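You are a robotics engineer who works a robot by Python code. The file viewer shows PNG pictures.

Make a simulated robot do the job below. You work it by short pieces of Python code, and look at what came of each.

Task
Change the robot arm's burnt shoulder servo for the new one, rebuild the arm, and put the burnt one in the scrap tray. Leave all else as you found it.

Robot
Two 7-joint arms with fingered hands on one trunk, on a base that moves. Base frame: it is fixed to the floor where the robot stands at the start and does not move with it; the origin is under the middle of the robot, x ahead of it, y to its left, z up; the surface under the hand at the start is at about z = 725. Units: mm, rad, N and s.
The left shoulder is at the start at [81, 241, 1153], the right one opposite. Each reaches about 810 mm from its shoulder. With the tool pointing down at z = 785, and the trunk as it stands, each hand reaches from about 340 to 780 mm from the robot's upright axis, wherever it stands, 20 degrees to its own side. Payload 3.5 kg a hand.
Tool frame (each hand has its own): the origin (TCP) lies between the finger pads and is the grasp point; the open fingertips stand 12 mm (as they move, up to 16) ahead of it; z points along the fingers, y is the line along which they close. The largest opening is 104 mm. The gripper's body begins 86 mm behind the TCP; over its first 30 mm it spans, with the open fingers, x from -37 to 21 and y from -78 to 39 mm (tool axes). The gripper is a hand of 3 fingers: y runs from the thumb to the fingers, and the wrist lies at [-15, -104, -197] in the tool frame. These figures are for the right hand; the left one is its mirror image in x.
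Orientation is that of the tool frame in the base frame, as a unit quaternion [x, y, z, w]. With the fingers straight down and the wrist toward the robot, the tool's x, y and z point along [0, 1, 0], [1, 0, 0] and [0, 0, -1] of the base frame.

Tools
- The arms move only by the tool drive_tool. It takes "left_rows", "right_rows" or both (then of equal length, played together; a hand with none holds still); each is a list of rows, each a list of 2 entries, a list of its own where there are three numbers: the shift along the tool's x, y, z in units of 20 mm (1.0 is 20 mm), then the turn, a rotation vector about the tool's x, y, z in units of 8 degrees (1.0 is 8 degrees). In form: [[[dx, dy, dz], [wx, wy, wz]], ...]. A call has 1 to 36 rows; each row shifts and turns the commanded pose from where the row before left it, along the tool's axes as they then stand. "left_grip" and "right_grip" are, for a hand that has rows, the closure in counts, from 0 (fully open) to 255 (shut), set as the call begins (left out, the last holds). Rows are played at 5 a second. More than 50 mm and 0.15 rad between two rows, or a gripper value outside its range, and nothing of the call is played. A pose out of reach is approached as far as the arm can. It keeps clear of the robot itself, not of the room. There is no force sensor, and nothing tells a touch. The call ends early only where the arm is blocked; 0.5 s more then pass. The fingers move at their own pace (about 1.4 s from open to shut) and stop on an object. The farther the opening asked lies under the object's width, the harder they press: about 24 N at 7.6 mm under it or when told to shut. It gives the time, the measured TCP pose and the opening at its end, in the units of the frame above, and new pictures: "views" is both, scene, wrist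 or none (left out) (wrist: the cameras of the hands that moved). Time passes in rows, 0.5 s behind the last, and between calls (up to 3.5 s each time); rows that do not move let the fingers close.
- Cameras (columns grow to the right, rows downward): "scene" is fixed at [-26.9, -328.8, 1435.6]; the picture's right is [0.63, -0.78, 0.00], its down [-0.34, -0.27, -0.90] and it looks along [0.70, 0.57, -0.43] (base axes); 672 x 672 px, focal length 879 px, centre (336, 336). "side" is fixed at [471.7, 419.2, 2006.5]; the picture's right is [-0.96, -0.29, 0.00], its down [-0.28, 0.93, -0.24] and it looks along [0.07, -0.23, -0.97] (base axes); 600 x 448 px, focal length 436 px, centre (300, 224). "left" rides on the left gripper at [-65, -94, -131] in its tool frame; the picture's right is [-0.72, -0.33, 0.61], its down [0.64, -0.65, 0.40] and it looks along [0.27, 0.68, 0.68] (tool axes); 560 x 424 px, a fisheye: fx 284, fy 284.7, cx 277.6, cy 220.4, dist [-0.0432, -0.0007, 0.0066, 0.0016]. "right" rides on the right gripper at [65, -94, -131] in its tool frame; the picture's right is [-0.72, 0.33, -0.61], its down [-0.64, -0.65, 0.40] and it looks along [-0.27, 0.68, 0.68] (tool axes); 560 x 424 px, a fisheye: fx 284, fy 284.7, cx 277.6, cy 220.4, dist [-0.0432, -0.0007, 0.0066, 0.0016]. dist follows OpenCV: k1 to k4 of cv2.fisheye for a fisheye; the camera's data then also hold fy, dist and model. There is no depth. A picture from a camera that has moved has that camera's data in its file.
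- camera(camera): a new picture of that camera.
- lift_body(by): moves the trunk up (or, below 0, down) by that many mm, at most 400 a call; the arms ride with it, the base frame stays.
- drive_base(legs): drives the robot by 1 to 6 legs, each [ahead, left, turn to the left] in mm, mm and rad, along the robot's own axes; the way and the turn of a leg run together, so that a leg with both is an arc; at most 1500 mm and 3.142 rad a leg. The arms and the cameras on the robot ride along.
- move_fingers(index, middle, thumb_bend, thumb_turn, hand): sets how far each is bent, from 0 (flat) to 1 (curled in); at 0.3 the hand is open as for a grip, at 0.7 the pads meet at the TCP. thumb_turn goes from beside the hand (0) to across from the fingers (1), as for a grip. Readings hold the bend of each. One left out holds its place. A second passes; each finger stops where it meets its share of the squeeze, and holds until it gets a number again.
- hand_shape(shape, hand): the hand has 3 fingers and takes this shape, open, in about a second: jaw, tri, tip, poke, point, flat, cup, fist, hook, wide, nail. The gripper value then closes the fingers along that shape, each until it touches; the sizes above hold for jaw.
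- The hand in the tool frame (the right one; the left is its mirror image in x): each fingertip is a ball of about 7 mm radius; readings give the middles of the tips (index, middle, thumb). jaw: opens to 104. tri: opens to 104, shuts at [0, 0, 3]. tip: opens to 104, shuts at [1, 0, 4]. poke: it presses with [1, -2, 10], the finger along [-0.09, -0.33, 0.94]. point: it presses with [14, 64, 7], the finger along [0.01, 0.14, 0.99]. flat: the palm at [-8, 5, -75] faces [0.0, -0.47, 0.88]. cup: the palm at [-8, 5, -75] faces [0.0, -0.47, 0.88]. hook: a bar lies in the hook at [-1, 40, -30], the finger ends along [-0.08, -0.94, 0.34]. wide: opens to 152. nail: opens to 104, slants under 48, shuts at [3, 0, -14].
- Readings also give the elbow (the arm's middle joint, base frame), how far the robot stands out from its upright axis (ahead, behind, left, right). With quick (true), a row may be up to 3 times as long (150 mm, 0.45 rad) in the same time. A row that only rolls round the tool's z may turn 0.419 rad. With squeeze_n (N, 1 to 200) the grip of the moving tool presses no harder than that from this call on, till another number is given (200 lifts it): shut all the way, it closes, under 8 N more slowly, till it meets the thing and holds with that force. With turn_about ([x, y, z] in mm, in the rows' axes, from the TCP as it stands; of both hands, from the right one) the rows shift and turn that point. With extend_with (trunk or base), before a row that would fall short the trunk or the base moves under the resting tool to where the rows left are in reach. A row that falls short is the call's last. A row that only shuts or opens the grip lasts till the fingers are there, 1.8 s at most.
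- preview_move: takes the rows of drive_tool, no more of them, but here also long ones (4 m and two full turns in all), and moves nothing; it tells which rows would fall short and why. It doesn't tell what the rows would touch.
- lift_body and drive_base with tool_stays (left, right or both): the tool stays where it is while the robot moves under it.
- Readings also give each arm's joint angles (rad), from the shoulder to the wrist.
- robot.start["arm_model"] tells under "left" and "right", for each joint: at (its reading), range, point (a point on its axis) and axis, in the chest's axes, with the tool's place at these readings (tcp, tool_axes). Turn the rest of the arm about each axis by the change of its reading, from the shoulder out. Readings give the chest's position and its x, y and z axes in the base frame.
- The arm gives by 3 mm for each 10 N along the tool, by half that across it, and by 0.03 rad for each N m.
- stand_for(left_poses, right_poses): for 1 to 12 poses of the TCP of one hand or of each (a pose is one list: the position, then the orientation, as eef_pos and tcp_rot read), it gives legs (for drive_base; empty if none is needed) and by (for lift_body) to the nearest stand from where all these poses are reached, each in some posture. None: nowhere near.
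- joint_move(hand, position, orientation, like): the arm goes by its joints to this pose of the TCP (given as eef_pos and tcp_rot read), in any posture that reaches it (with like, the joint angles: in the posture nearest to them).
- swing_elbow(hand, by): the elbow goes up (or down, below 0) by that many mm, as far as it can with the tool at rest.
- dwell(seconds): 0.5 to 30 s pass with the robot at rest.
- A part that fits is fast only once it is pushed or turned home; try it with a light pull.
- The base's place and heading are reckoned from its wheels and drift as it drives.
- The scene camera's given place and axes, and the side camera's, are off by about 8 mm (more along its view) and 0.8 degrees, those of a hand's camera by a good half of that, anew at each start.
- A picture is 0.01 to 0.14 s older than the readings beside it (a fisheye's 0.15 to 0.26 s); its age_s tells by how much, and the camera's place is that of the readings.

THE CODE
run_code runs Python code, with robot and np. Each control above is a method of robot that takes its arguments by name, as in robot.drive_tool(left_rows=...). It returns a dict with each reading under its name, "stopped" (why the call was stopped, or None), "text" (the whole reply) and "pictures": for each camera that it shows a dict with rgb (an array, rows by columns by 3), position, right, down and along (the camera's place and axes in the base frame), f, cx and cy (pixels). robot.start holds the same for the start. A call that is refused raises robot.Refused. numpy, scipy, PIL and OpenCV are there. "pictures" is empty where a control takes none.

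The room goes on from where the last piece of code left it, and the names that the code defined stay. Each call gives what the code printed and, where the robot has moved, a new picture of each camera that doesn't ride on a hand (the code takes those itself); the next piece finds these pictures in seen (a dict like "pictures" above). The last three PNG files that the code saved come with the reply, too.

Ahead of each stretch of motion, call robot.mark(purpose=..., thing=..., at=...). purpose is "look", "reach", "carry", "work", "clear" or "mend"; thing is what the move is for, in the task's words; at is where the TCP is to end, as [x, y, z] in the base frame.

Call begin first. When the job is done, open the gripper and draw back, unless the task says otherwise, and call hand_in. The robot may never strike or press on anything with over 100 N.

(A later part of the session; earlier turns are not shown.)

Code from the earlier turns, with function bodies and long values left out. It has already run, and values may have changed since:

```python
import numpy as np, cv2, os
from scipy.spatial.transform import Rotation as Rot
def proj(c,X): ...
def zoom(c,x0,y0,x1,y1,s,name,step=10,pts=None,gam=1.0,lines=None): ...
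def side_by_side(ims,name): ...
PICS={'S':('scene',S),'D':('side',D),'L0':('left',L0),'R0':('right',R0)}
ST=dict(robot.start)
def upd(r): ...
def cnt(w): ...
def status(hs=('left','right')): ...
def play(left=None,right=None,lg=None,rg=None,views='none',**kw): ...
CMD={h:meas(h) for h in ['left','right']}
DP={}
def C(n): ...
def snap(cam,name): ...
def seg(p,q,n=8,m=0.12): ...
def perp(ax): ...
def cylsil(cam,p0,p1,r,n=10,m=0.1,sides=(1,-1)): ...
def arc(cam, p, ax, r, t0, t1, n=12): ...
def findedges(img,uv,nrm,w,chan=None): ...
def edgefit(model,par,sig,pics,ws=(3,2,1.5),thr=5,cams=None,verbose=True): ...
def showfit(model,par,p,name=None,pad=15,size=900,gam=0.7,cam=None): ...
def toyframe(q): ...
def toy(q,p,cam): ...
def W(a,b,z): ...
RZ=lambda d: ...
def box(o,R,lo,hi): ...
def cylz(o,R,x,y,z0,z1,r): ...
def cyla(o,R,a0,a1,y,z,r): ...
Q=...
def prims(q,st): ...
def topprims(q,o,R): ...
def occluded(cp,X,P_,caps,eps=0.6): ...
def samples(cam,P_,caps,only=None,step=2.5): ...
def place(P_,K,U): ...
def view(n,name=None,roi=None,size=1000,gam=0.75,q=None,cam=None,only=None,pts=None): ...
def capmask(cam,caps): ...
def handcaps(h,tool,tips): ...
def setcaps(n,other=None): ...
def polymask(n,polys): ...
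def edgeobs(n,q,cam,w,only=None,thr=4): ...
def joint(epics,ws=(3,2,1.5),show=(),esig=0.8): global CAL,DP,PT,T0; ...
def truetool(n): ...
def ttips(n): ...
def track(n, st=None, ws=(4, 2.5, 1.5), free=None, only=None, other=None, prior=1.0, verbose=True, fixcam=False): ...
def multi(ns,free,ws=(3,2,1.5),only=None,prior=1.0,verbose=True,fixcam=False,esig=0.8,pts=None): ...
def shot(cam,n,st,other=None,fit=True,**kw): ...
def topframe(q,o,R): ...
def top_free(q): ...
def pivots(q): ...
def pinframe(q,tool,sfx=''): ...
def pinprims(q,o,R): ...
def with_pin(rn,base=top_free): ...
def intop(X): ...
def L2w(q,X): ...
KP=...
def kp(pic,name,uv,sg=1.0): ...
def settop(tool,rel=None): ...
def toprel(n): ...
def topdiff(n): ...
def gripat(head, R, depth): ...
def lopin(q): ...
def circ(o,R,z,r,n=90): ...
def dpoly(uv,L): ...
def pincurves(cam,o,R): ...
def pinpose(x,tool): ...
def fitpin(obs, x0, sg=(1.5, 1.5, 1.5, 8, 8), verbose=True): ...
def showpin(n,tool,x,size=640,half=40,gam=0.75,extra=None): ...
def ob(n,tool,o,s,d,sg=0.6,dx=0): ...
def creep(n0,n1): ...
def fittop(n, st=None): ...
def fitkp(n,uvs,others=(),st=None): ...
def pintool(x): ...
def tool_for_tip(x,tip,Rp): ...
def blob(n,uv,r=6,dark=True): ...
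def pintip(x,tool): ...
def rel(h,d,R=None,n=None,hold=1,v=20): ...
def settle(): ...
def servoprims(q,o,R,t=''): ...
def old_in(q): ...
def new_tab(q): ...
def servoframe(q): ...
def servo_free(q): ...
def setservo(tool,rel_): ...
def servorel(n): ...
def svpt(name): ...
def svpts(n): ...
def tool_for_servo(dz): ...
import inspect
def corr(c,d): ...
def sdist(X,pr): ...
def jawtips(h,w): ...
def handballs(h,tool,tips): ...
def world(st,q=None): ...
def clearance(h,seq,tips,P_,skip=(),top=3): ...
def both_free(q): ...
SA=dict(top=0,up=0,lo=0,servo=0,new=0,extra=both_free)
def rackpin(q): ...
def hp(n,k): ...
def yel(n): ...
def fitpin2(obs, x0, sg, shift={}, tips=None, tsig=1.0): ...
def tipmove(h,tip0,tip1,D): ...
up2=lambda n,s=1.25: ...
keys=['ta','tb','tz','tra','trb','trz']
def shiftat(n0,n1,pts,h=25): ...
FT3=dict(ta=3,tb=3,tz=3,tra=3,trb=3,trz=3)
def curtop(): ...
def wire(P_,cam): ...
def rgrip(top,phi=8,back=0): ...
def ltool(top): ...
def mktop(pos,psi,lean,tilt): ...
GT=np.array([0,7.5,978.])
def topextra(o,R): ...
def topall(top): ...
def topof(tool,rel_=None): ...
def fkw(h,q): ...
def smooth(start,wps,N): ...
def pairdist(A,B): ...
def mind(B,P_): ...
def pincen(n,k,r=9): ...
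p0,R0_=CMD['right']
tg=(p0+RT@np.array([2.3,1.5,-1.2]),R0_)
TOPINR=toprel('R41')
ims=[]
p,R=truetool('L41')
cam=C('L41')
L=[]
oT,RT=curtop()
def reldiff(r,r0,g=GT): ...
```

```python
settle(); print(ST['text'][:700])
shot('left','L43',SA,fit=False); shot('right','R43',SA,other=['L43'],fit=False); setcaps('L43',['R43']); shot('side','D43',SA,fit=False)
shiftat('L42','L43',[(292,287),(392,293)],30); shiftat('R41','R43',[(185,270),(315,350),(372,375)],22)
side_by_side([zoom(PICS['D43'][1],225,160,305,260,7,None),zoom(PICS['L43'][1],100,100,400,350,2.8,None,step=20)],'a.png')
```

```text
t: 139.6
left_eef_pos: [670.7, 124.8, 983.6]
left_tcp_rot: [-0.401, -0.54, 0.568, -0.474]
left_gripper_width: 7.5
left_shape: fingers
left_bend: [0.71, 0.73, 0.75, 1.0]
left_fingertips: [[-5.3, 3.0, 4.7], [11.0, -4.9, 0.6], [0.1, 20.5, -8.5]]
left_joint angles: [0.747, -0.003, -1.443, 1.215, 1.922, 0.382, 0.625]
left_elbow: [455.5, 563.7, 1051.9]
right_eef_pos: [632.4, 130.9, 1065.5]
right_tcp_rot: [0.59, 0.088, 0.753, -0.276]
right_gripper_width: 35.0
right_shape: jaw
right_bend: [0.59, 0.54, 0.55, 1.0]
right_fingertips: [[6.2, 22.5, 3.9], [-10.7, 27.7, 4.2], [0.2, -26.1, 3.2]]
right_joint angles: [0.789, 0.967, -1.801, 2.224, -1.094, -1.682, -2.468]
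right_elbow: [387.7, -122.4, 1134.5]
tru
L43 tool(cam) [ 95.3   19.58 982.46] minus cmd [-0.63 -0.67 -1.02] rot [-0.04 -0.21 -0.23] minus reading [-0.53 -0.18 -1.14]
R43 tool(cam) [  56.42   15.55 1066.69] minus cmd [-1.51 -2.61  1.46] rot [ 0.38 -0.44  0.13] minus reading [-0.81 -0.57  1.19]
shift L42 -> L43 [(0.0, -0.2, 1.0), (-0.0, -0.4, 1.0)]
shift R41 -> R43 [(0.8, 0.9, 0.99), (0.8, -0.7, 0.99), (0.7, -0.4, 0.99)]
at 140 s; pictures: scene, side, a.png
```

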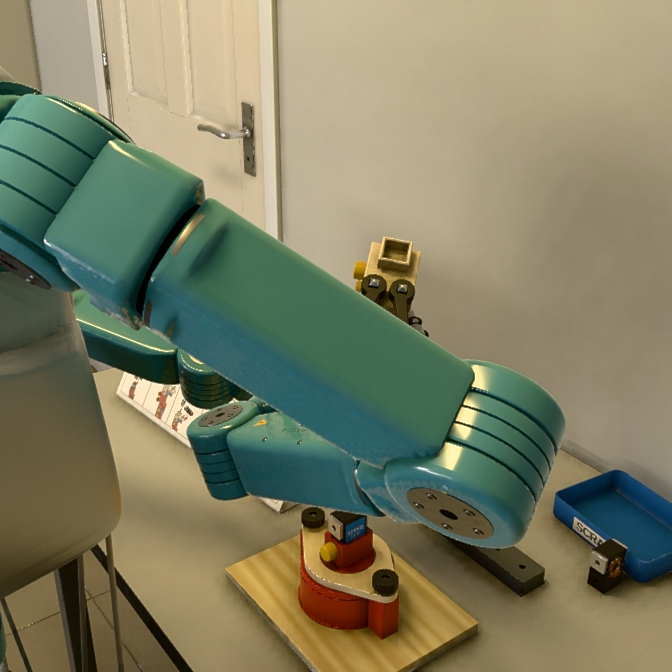

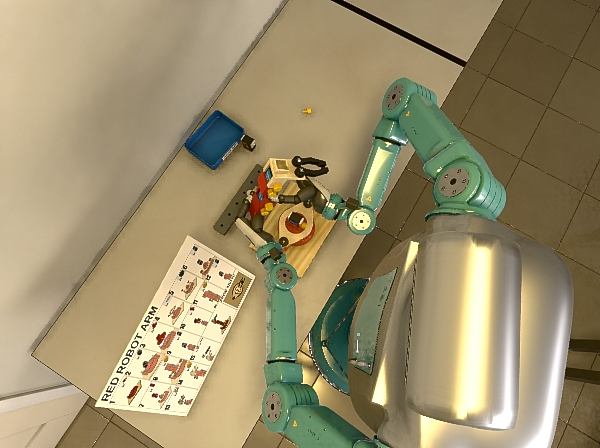

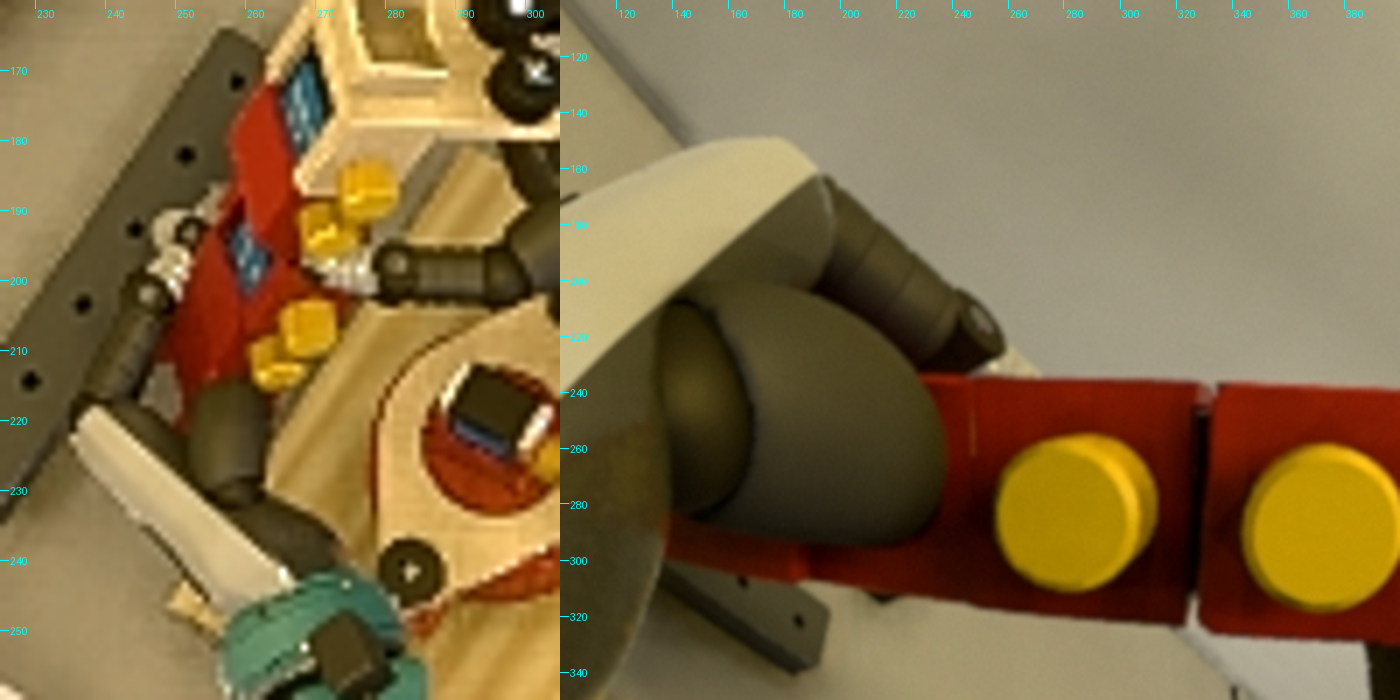

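```python
r=upd(robot.move_fingers(index=0.2,middle=0.2,hand='left')); print(r['text'][:420], r['stopped'])
shot('left','L44',SA,fit=False); shot('right','R44',SA,other=['L44'],fit=False); setcaps('L44',['R44']); shot('side','D44',SA,fit=False)
shiftat('L43','L44',[(292,287),(392,293)],30); shiftat('R41','R44',[(185,270),(315,350),(372,375)],22)
side_by_side([zoom(PICS['D44'][1],225,160,305,260,7,None),zoom(PICS['L44'][1],100,100,400,350,2.8,None,step=20)],'a.png')
```

```text
t: 140.8
left_eef_pos: [670.5, 124.6, 983.4]
left_tcp_rot: [-0.403, -0.539, 0.568, -0.474]
left_gripper_width: 7.4
left_shape: fingers
left_bend: [0.68, 0.73, 0.76, 1.0]
left_fingertips: [[-4.9, 5.4, 4.3], [11.0, -4.9, 0.6], [0.2, 21.8, -9.8]]
left_joint angles: [0.747, -0.003, -1.443, 1.215, 1.922, 0.382, 0.623]
left_elbow: [455.5, 563.7, 1051.9]
right_eef_pos: [632.4, 131.1, 1065.6]
right_tcp_rot: [0.59, 0.089, 0.7 None
L44 tool(cam) [ 95.23  19.41 982.3 ] minus cmd [-0.71 -0.84 -1.19] rot [ 0.02 -0.19 -0.32] minus reading [-0.46 -0.1  -1.1 ]
R44 tool(cam) [  56.42   15.67 1066.73] minus cmd [-1.51 -2.49  1.5 ] rot [ 0.35 -0.48  0.21] minus reading [-0.76 -0.64  1.13]
shift L43 -> L44 [(0.1, -0.1, 1.0), (-0.0, 0.0, 1.0)]
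shift R41 -> R44 [(1.0, 0.9, 0.99), (1.0, -0.9, 1.0), (0.7, -0.7, 0.99)]
at 141 s; pictures: scene, side, a.png
```

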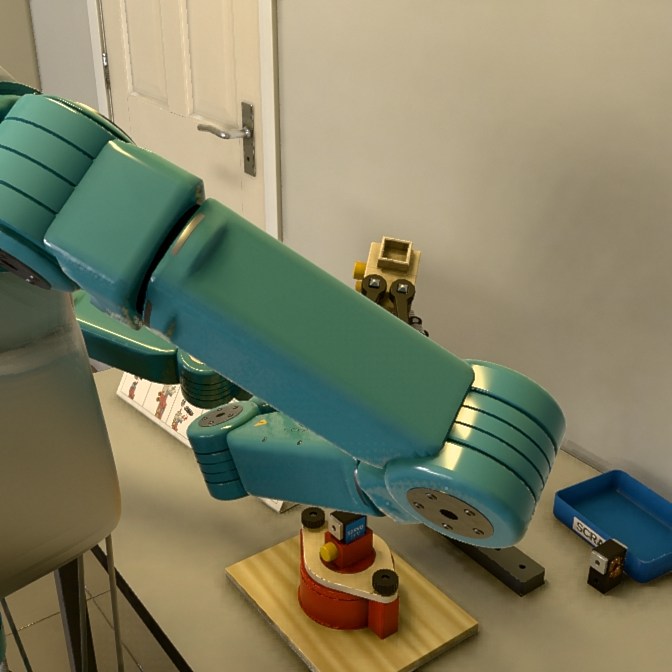

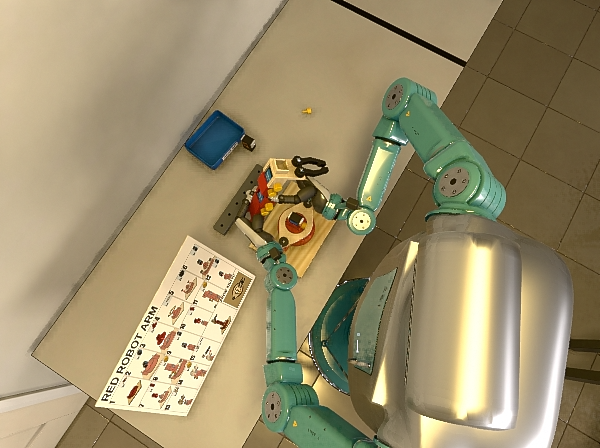

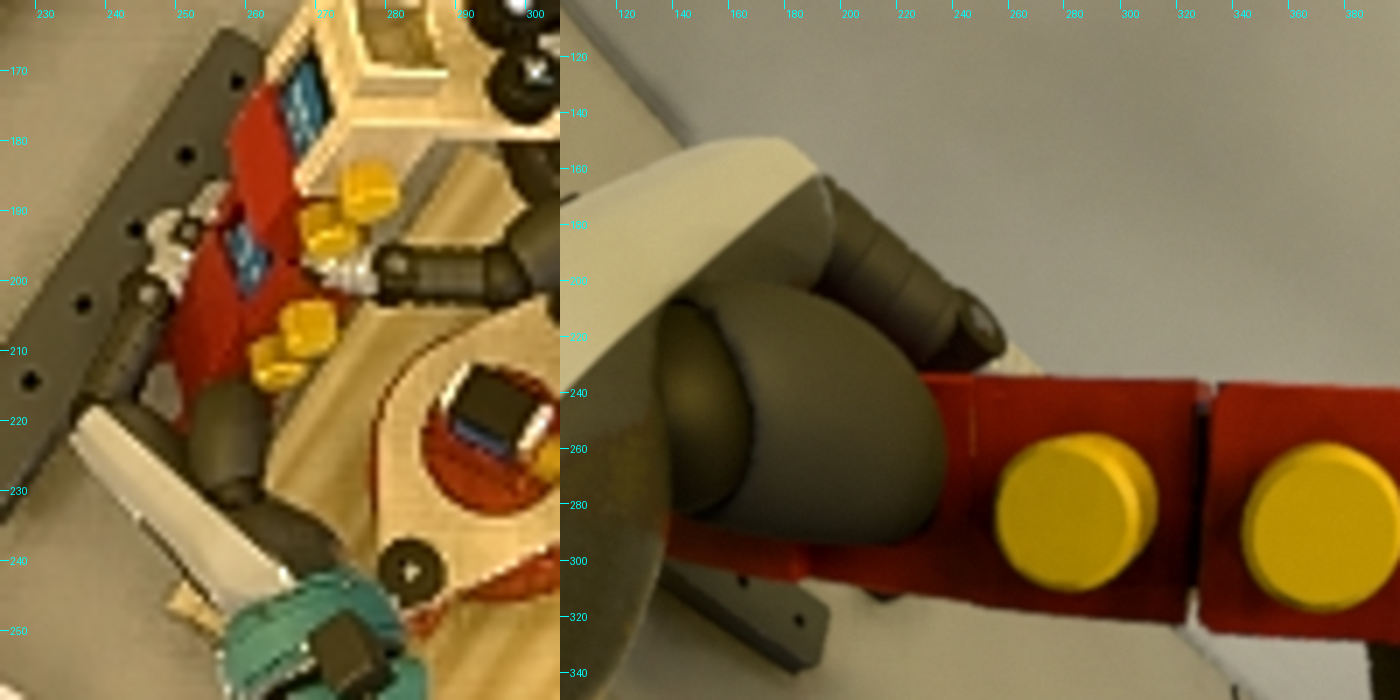

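```python
r=upd(robot.move_fingers(index=0.3,middle=0.3,thumb_bend=0.735,hand='left')); print(r['left_bend'],r['left_fingertips'],r['right_fingertips'],r['stopped'])
shot('left','L45',SA,fit=False); shot('right','R45',SA,other=['L45'],fit=False); setcaps('L45',['R45']); shot('side','D45',SA,fit=False)
shiftat('L44','L45',[(292,287),(392,293)],30); shiftat('R41','R45',[(185,270),(315,350),(372,375)],22)
side_by_side([zoom(PICS['D45'][1],225,160,305,260,7,None),zoom(PICS['L45'][1],100,100,400,350,2.8,None,step=20)],'a.png')
```

```text
[0.65, 0.73, 0.76, 1.0] [[-2.7, 7.2, 5.6], [10.4, -5.6, 0.4], [2.1, 21.9, -8.2]] [[6.2, 22.5, 3.9], [-10.7, 27.7, 4.2], [0.2, -26.1, 3.2]] None
L45 tool(cam) [ 96.21  19.78 983.45] minus cmd [ 0.27 -0.47 -0.04] rot [ 0.04 -0.26 -0.12] minus reading [ 0.15  0.07 -0.45]
R45 tool(cam) [  56.51   15.44 1066.43] minus cmd [-1.41 -2.72  1.2 ] rot [ 0.37 -0.38  0.02] minus reading [-0.83 -0.61  1.23]
shift L44 -> L45 [(-1.9, -0.6, 1.0), (-2.5, -0.1, 1.0)]
shift R41 -> R45 [(1.1, 1.1, 0.99), (0.2, -0.9, 1.0), (-0.3, 0.1, 0.99)]
at 142 s; pictures: scene, side, a.png
```

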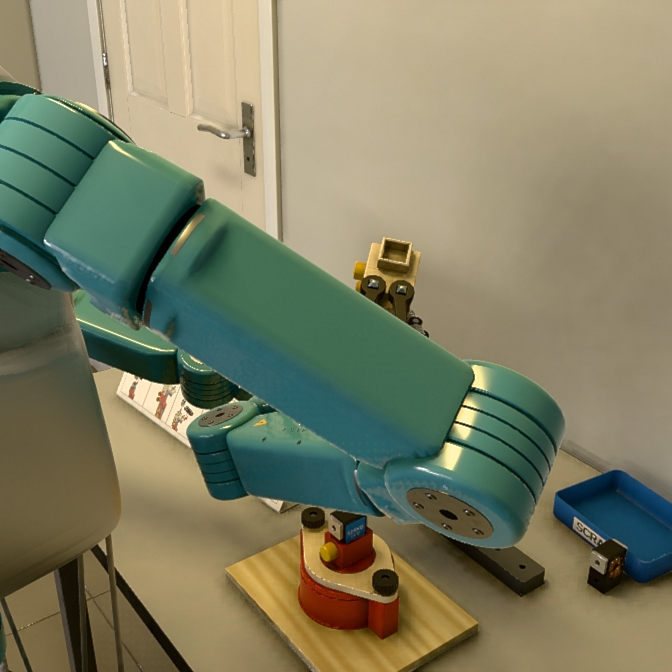

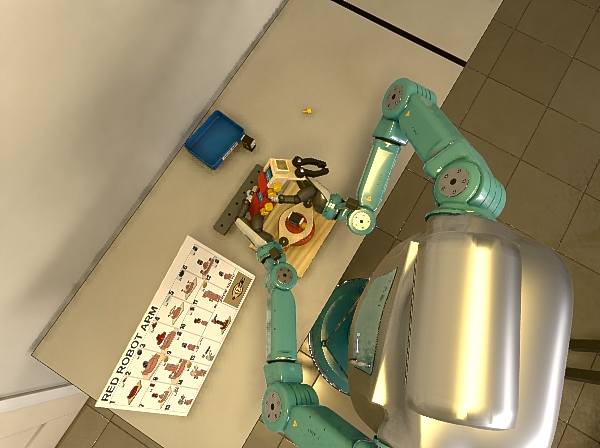

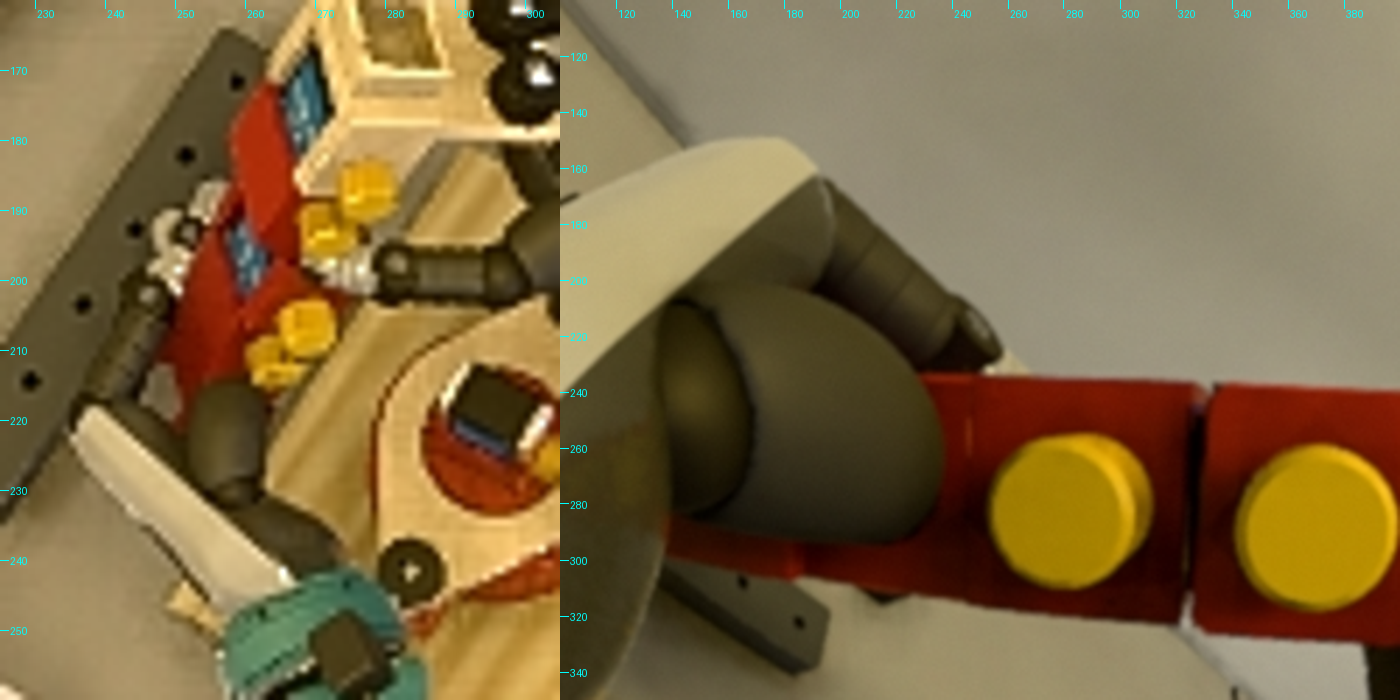

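```python
multi(['L45','R45'],FT3,ws=(4,2.5,1.5),verbose=False); oT,RT=curtop(); pL,RL=truetool('L45')
ax_=RT[:,0]; nn=RL[:,1]-ax_*(RL[:,1]@ax_); nn/=np.linalg.norm(nn); print('n in top',RT.T@nn,'hole in tool',RL.T@(oT+RT@np.array([0,0,884.5])-pL))
p0,R0_=CMD['left']; seq=[(p0+nn*s_-ax_*w_,R0_) for s_,w_ in((4,0.5),(8,1.5),(11.5,3),(14,4),(14,4))]
robot.mark(purpose='mend',thing='upper arm',at=list(map(float,seq[-1][0])))
play(left=seq,lg=cnt(6),squeeze_n=200); 
shot('left','L46',SA,fit=False); shot('right','R46',SA,other=['L46'],fit=False); setcaps('L46',['R46']); shot('side','D46',SA,fit=False)
print(ST['left_bend'],ST['right_fingertips']); shiftat('R41','R46',[(185,270),(315,350),(372,375)],22)
side_by_side([zoom(PICS['D46'][1],225,160,305,260,5.5,None),zoom(PICS['L46'][1],100,100,400,350,2.2,None,step=20)],'a.png')
multi(['R46'],FT3,ws=(6,4,2.5,1.5)); reldiff(toprel('R46'),TOPINR)
side_by_side([view('R46',roi=(90,100,400,424),size=660),view('L46',roi=(100,100,560,424),size=800)],'b.png')
```

```text
n in top [ 0.    0.8  -0.61] hole in tool [ -0.76 -10.59 -42.1 ]
t 143.4 stopped None
left loc [105.4   29.96 980.5 ] err(loc) [ 2.79 -3.12 -1.29] rot err deg [ 0.91 -0.5   0.64] w 3.8 tips [[-5.2, -3.4, -0.2], [10.2, -7.6, -4.8], [1.0, 9.8, -5.8]] q [0.764, 0.007, -1.449, 1.199, 1.927, 0.387, 0.634] el [-222.  397. 1053.]
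L46 tool(cam) [105.32  30.65 979.85] minus cmd [ 2.72 -2.43 -1.94] rot [ 0.84 -0.42  0.84] minus reading [-0.07  0.69 -0.65]
R46 tool(cam) [  56.36   19.82 1063.82] minus cmd [-1.57  1.66 -1.41] rot [ 0.69 -0.17  0.1 ] minus reading [ 0.25  0.58 -0.68]
[0.74, 0.76, 0.8, 1.0] [[5.2, 19.9, 2.9], [-11.5, 24.8, 2.7], [-0.3, -29.0, 2.3]]
shift R41 -> R46 [(-0.1, 6.1, 0.96), (-4.1, 2.1, 0.96), (-5.7, -1.6, 0.96)]
R46 TCP [  55.98   19.1  1064.29] -cmd [-1.95  0.94 -0.94] rot-cmd(loc) [0.7  0.01 0.09] dp [-0.13 -0.75 -0.52] sd [0.86 0.86 0.86] n 210
{'ta': '84.12±0.95', 'tb': '77.28±0.99', 'tz': '101.58±0.97', 'tra': '31.10±0.18', 'trb': '-1.04±0.19', 'trz': '-49.55±0.35'} median res 0.32 px
moved in hand [-1.9  2.4  2. ] turned (top axes) [ 2.  -0.3 -2.1]
at 144 s; pictures: scene, side, a.png, b.png
```

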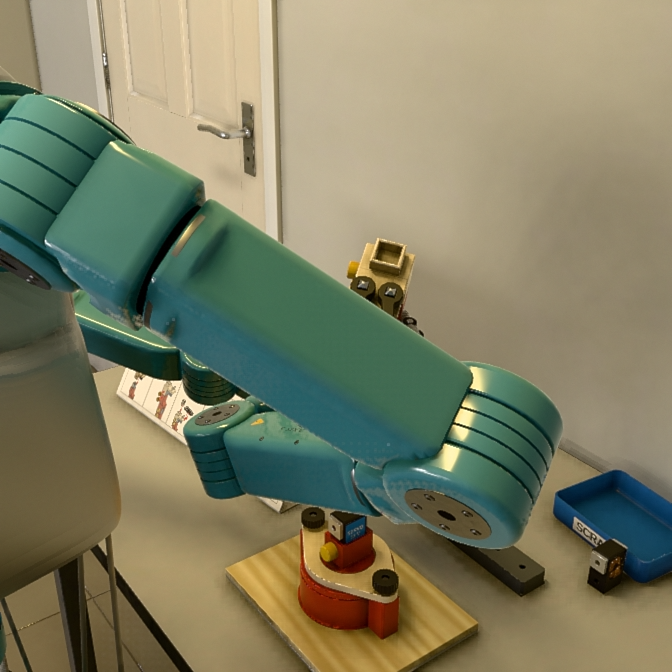

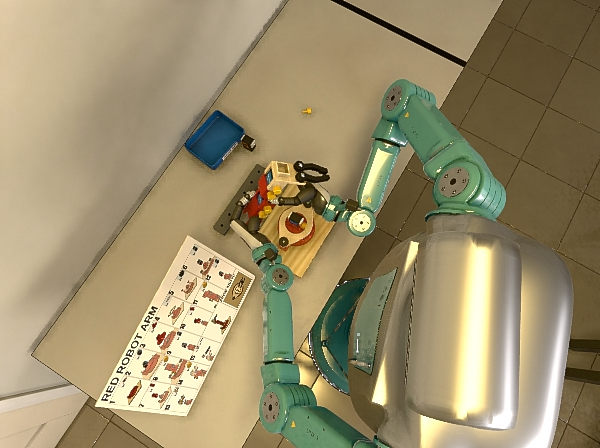

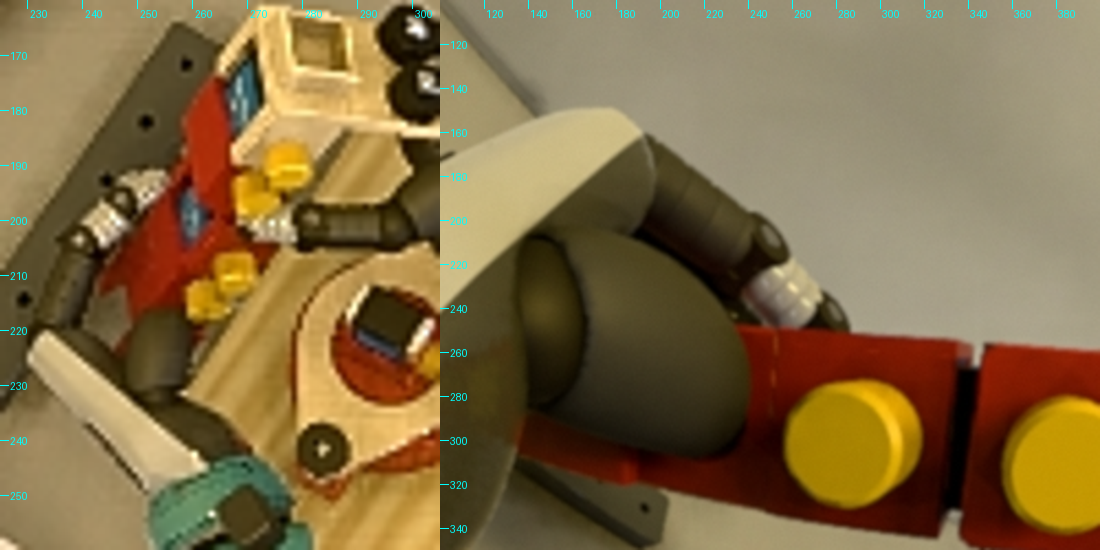

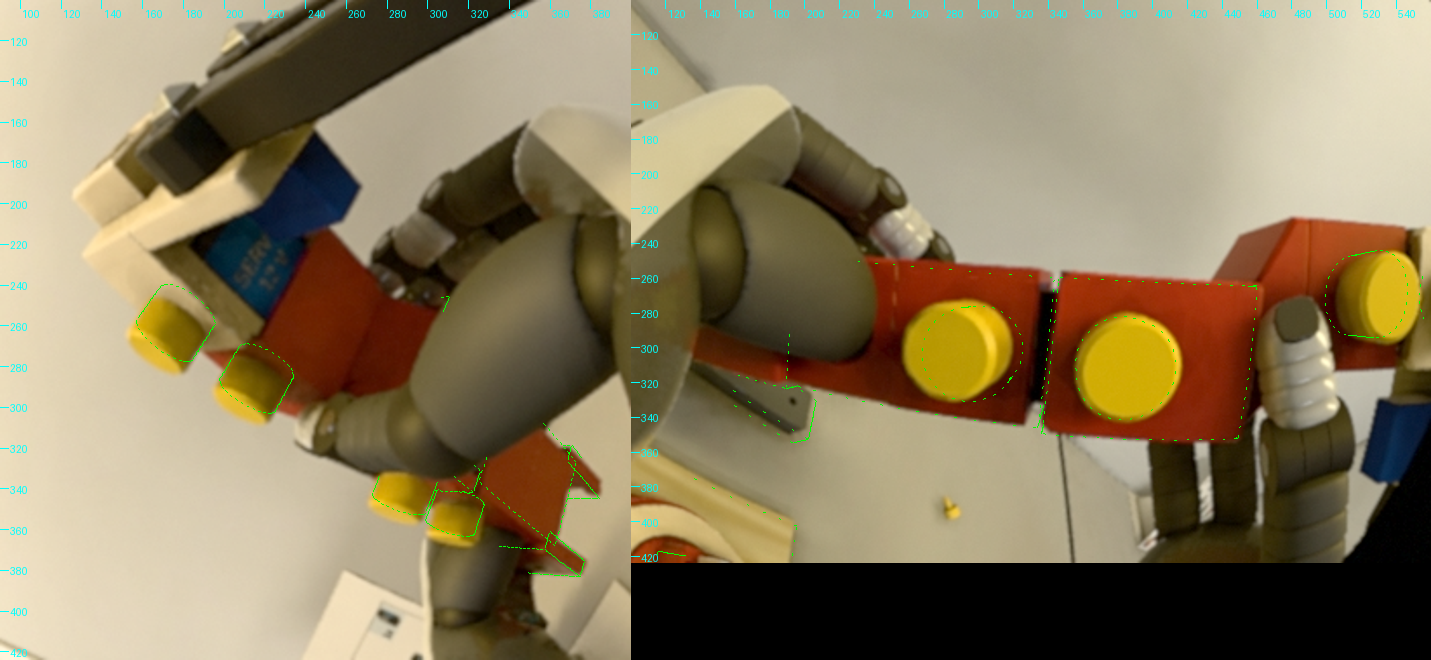

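```python
p0,R0_=CMD['left']
play(left=[(p0,R0_),(p0,R0_)],lg=cnt(22)); print(ST['left_bend'],ST['right_fingertips'])
if ST['left_fingertips'][2][1]<-6:
    play(left=[(p0+nn*3.5,R0_),(p0+nn*7-ax_*1,R0_)]); print(ST['left_bend'],ST['right_fingertips'])
status(['right'])
shot('left','L47',SA,fit=False); shot('right','R47',SA,other=['L47'],fit=False); setcaps('L47',['R47']); shot('side','D47',SA,fit=False)
shiftat('R41','R47',[(185,270),(315,350),(372,375)],22)
side_by_side([zoom(PICS['D47'][1],220,160,305,260,5.5,None),zoom(PICS['L47'][1],100,100,560,400,1.9,None,step=20)],'a.png')
zoom(PICS['R47'][1],90,100,420,424,2.5,'b.png',step=20)
```

```text
t 149.5 stopped None
left loc [107.34  29.63 979.8 ] err(loc) [ 4.74 -3.45 -1.99] rot err deg [0.9  0.51 1.22] w 7.8 tips [[-6.0, -3.4, -3.5], [9.5, -1.8, -5.3], [0.2, 6.7, -3.7]] q [0.766, 0.003, -1.447, 1.199, 1.969, 0.389, 0.606] el [-220.  393. 1054.]
[0.75, 0.75, 0.78, 1.0] [[5.4, 18.8, 2.6], [-11.5, 24.2, 3.2], [-0.8, -28.5, 3.7]]
right loc [  55.11   19.91 1063.8 ] err(loc) [-2.81  1.75 -1.43] rot err deg [0.42 0.15 0.23] w 33.1 tips [[5.4, 18.8, 2.6], [-11.5, 24.2, 3.2], [-0.8, -28.5, 3.7]] q [0.784, 0.958, -1.805, 2.224, -1.094, -1.686, -2.473] el [-120. -287. 1129.]
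L47 tool(cam) [107.86  31.06 977.61] minus cmd [ 5.26 -2.02 -4.18] rot [0.93 0.33 1.19] minus reading [ 0.52  1.42 -2.19]
R47 tool(cam) [  54.66   19.16 1062.38] minus cmd [-3.27  1.   -2.84] rot [ 0.5  -0.02  0.28] minus reading [-0.46 -0.76 -1.42]
shift R41 -> R47 [(-0.1, 7.9, 0.95), (-5.8, 1.1, 0.94), (-7.7, -4.3, 0.94)]
at 150 s; pictures: scene, side, a.png, b.png
```

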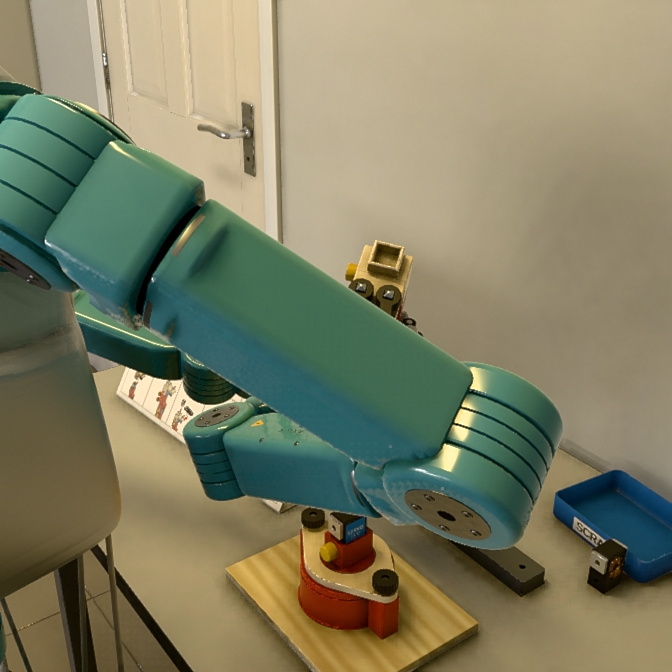

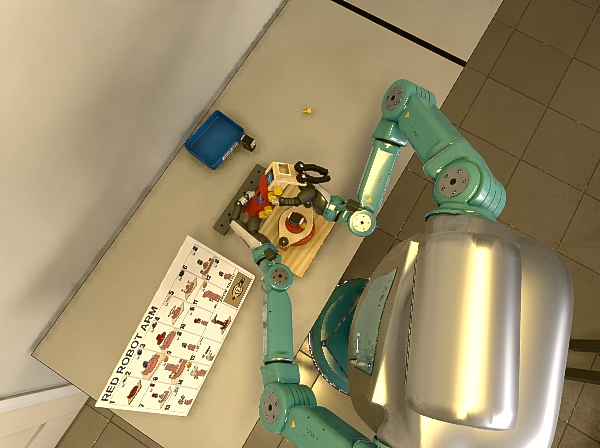

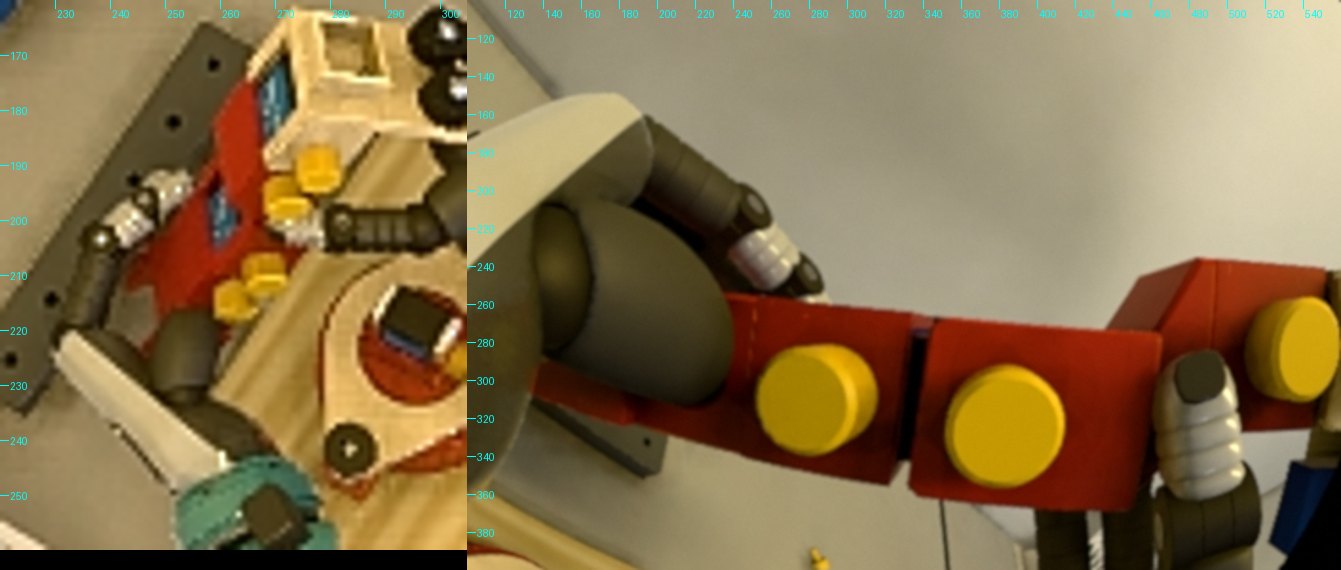

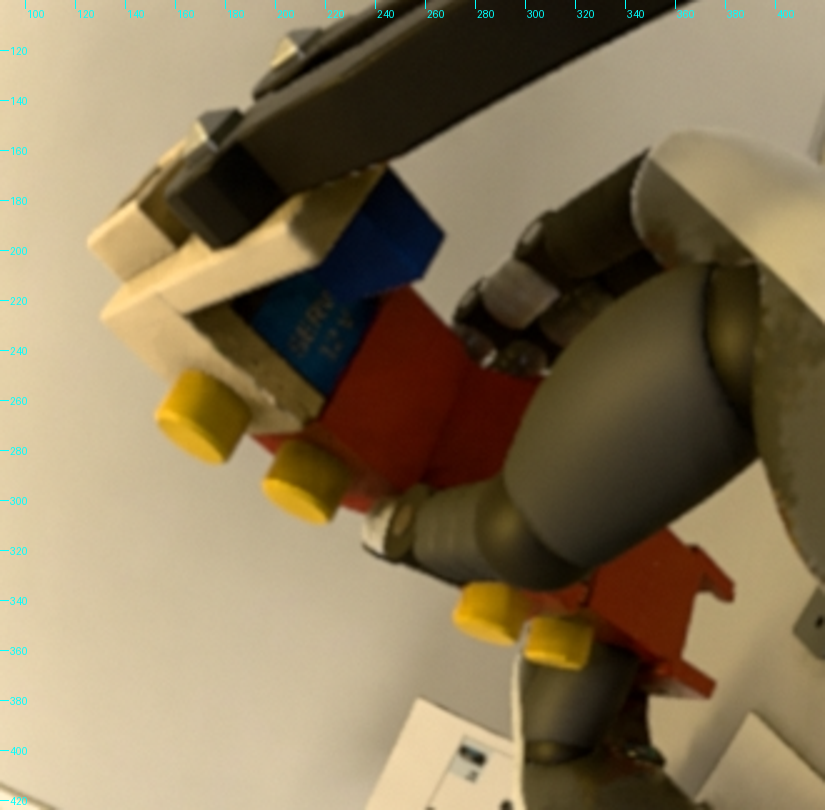

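```python
p0,R0_=CMD['left']; play(left=[(p0+ax_*4,R0_),(p0+ax_*7.5,R0_),(p0+ax_*7.5,R0_)]); status(['right']); print(ST['left_bend'])
shot('left','L48',SA,fit=False); shot('right','R48',SA,other=['L48'],fit=False); setcaps('L48',['R48']); shot('side','D48',SA,fit=False)
shiftat('R41','R48',[(185,270),(315,350),(372,375)],22)
side_by_side([zoom(PICS['L48'][1],100,100,560,400,1.9,None,step=20),zoom(PICS['R48'][1],120,200,420,424,1.8,None,step=20)],'a.png')
zoom(PICS['D48'][1],220,170,290,240,12,'b.png')
```

```text
t 153.3 stopped None
left loc [110.05  26.72 980.9 ] err(loc) [ 2.22 -1.14  0.38] rot err deg [0.57 0.42 0.86] w 9.1 tips [[-5.2, -5.1, -2.8], [9.5, -1.8, -5.3], [0.2, 6.7, -3.7]] q [0.766, -0.019, -1.438, 1.161, 1.908, 0.374, 0.665] el [-220.  389. 1054.]
right loc [  55.55   17.03 1062.3 ] err(loc) [-2.38 -1.13 -2.93] rot err deg [ 0.08 -0.06 -0.11] w 33.2 tips [[5.2, 20.2, 4.7], [-10.7, 26.9, 2.8], [-0.8, -28.2, 3.1]] q [0.784, 0.96, -1.805, 2.22, -1.094, -1.688, -2.473] el [-121. -286. 1131.]
[0.75, 0.75, 0.79, 1.0]
L48 tool(cam) [111.03  26.17 980.04] minus cmd [ 3.2  -1.69 -0.48] rot [0.48 0.21 0.97] minus reading [ 0.98 -0.55 -0.86]
R48 tool(cam) [  55.43   17.47 1064.13] minus cmd [-2.5  -0.69 -1.1 ] rot [ 0.13 -0.18 -0.05] minus reading [-0.12  0.44  1.83]
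shift R41 -> R48 [(2.1, 8.3, 0.95), (-5.3, -2.0, 0.91), (-7.4, -8.3, 0.92)]
at 154 s; pictures: scene, side, a.png, b.png
```

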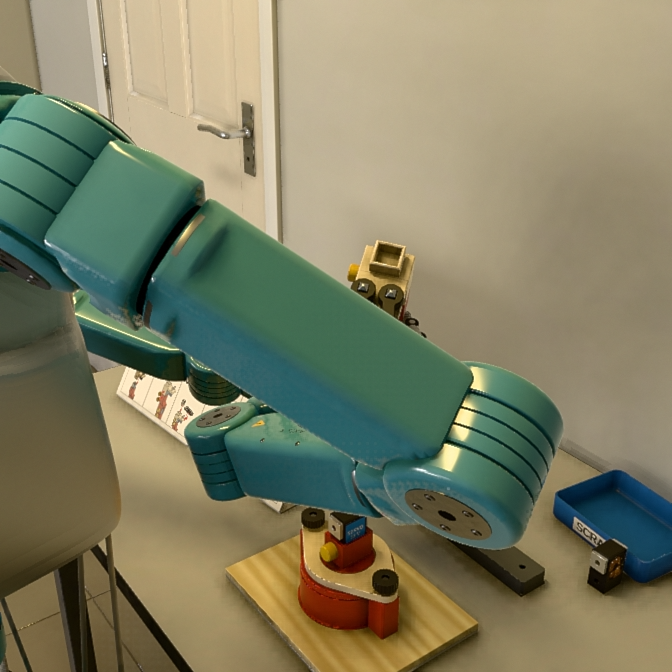

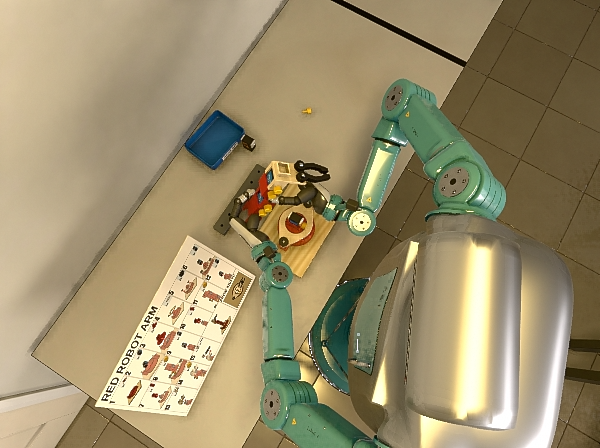

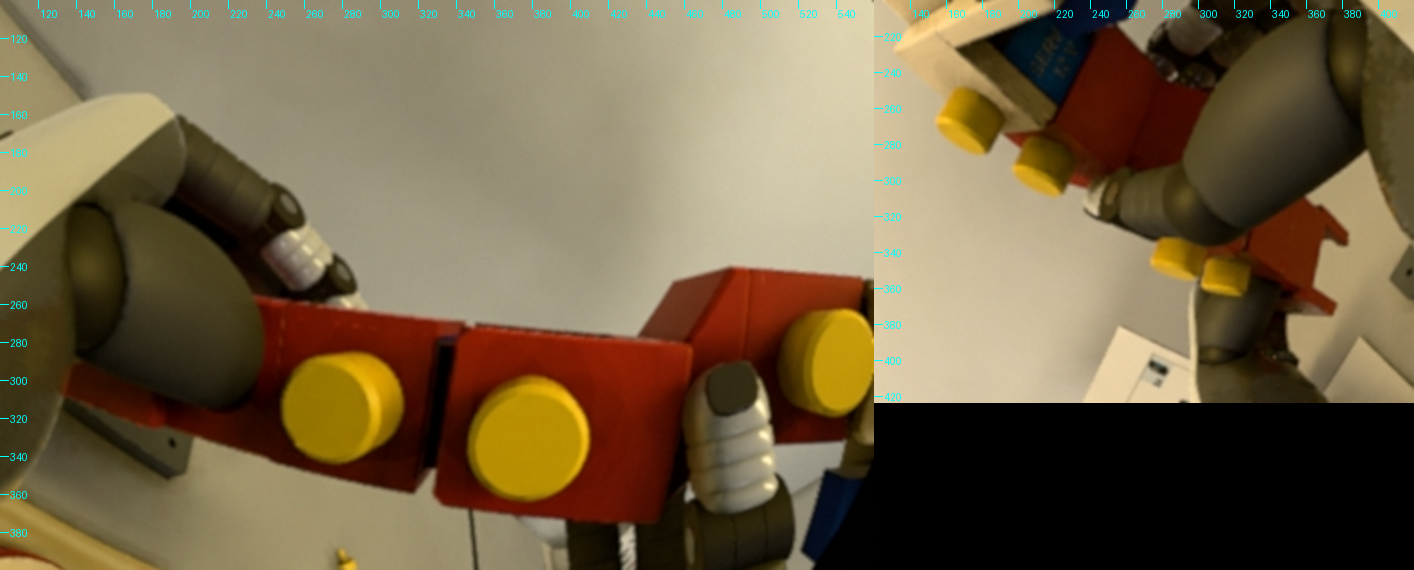

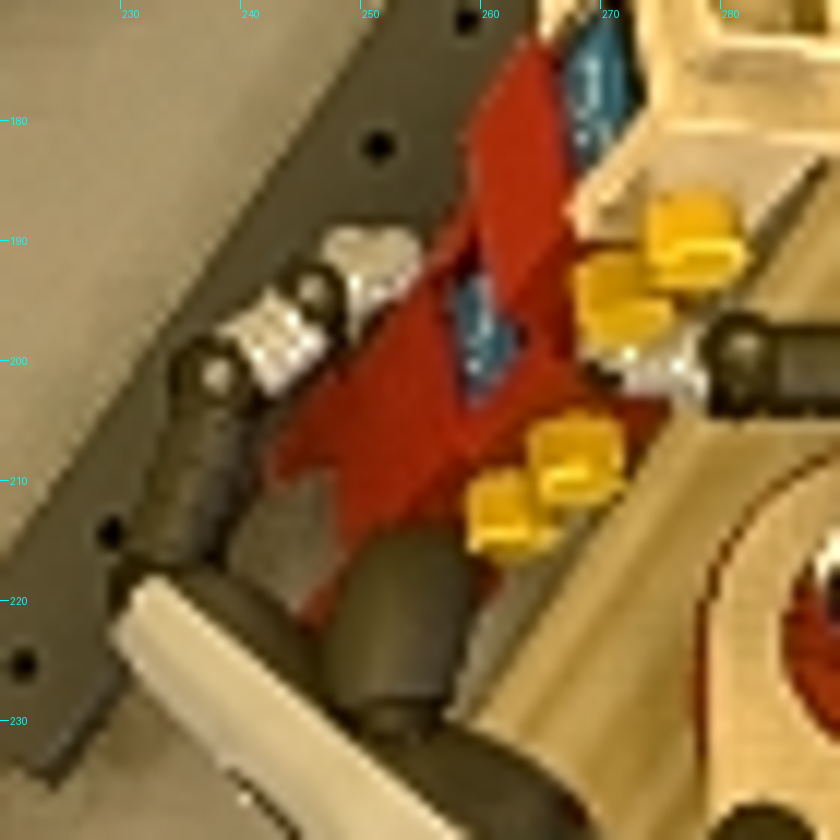

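```python
LOW=['chN','chF','link','elo']; UPP=['chN2','chF2','eup','wlo','wup']
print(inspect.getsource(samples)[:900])
KP.update(ltL=(-19.7,15.8,928.2),ltR=(-19.7,-15.8,928.2),stR=(-24.1,-15.8,871.2),c2L=(-24.1,15.8,929.1),c2R=(-24.1,-15.8,929.1))
def fitboth(nl,nr,kl=None,kr=None,ul=None,ur=None):
    out={}
    for part,only,a_,b_ in(('upper',UPP,ul,ur),('lower',LOW,kl,kr)):
        if LAST.get(part): Q.update(LAST[part])
        if a_ or b_: fitkp(nl,a_ or {},others=[kp(nr,k,uv,1.0) for k,uv in (b_ or {}).items()])
        multi([nl,nr],FT3,ws=(4,2.5,1.5),only=only,fixcam=True,verbose=False); LAST[part]={k:Q[k] for k in keys}; out[part]=curtop()
        if part=='upper':
            reldiff(toprel(nr),TOPINR); print('right tips',[intop(t).round(1).tolist() for t in ttips(nr)]); ims=[view(nl,roi=(100,130,560,424),size=760,only=only),view(nr,roi=(120,200,420,424),size=600,only=only)]; side_by_side(ims,'b.png')
    oT,RT=out['lower']; pL,RL=truetool(nl)
    print('elbow flex (top axes, deg)',(RT.T@np.degrees(Rot.from_matrix(RT@out['upper'][1].T).as_rotvec())).round(1),'gap',(RT.T@(oT+RT@[0,0,943]-out['upper'][0]-out['upper'][1]@[0,0,943])).round(1))
    print('left tips',[intop(t).round(1).tolist() for t in ttips(nl)]); print('hole axis in left tool',(RL.T@RT[:,0]).round(2),[(RL.T@(oT+RT@np.array([a_,0,884.5])-pL)).round(1).tolist() for a_ in(-19.7,0,19.7)])
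    side_by_side([view(nl,roi=(100,130,560,424),size=760,only=LOW),view(nr,roi=(120,200,420,424),size=600,only=LOW)],'a.png'); return out
LAST={}
for n in('L48','R48'): DP[n]=DP[n[0]+'45'].copy()
r2=lambda x,y:(120+(x-874)/1.8,200+y/1.8); l2=lambda x,y:(100+x/1.9,100+y/1.9)
PO=fitboth('L48','R48',kl=dict(elo=l2(327,412),ltL=l2(437,334),ltR=l2(415,492),stR=l2(163,425)),kr=dict(eloc=r2(1228,275),nbR=r2(1334,312),fbR=r2(1347,243)),
        ul=dict(eup=l2(527,443),ntL=l2(692,345),ntR=l2(657,522),c2R=l2(434,503),c2L=l2(458,332)),ur=dict(wloc=r2(1043,166),wupc=r2(970,121)))
```

```text
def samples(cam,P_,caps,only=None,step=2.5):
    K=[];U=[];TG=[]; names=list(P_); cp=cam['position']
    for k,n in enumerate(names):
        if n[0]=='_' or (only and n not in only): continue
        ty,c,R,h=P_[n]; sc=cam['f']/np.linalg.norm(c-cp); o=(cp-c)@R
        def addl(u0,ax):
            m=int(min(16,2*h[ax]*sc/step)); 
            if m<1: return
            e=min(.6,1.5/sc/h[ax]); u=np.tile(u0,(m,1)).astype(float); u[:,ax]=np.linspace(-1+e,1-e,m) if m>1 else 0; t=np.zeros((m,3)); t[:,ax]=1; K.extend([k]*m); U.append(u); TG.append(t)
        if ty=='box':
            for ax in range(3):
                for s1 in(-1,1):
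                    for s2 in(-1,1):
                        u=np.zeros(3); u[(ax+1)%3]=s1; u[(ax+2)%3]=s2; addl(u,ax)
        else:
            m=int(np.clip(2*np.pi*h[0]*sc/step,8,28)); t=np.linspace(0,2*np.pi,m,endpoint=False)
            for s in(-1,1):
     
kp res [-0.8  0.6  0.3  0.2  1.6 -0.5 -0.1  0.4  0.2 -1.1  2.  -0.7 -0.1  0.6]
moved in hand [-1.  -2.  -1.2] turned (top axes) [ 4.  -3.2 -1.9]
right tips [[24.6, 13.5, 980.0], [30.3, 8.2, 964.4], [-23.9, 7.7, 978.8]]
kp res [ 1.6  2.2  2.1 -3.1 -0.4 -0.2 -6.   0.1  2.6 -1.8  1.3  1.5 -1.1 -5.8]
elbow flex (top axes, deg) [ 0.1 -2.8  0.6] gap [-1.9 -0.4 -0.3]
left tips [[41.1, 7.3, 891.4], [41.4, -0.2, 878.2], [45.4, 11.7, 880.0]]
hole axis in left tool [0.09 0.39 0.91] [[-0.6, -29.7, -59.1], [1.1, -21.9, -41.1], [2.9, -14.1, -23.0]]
at 154 s; pictures: b.png, a.png
```

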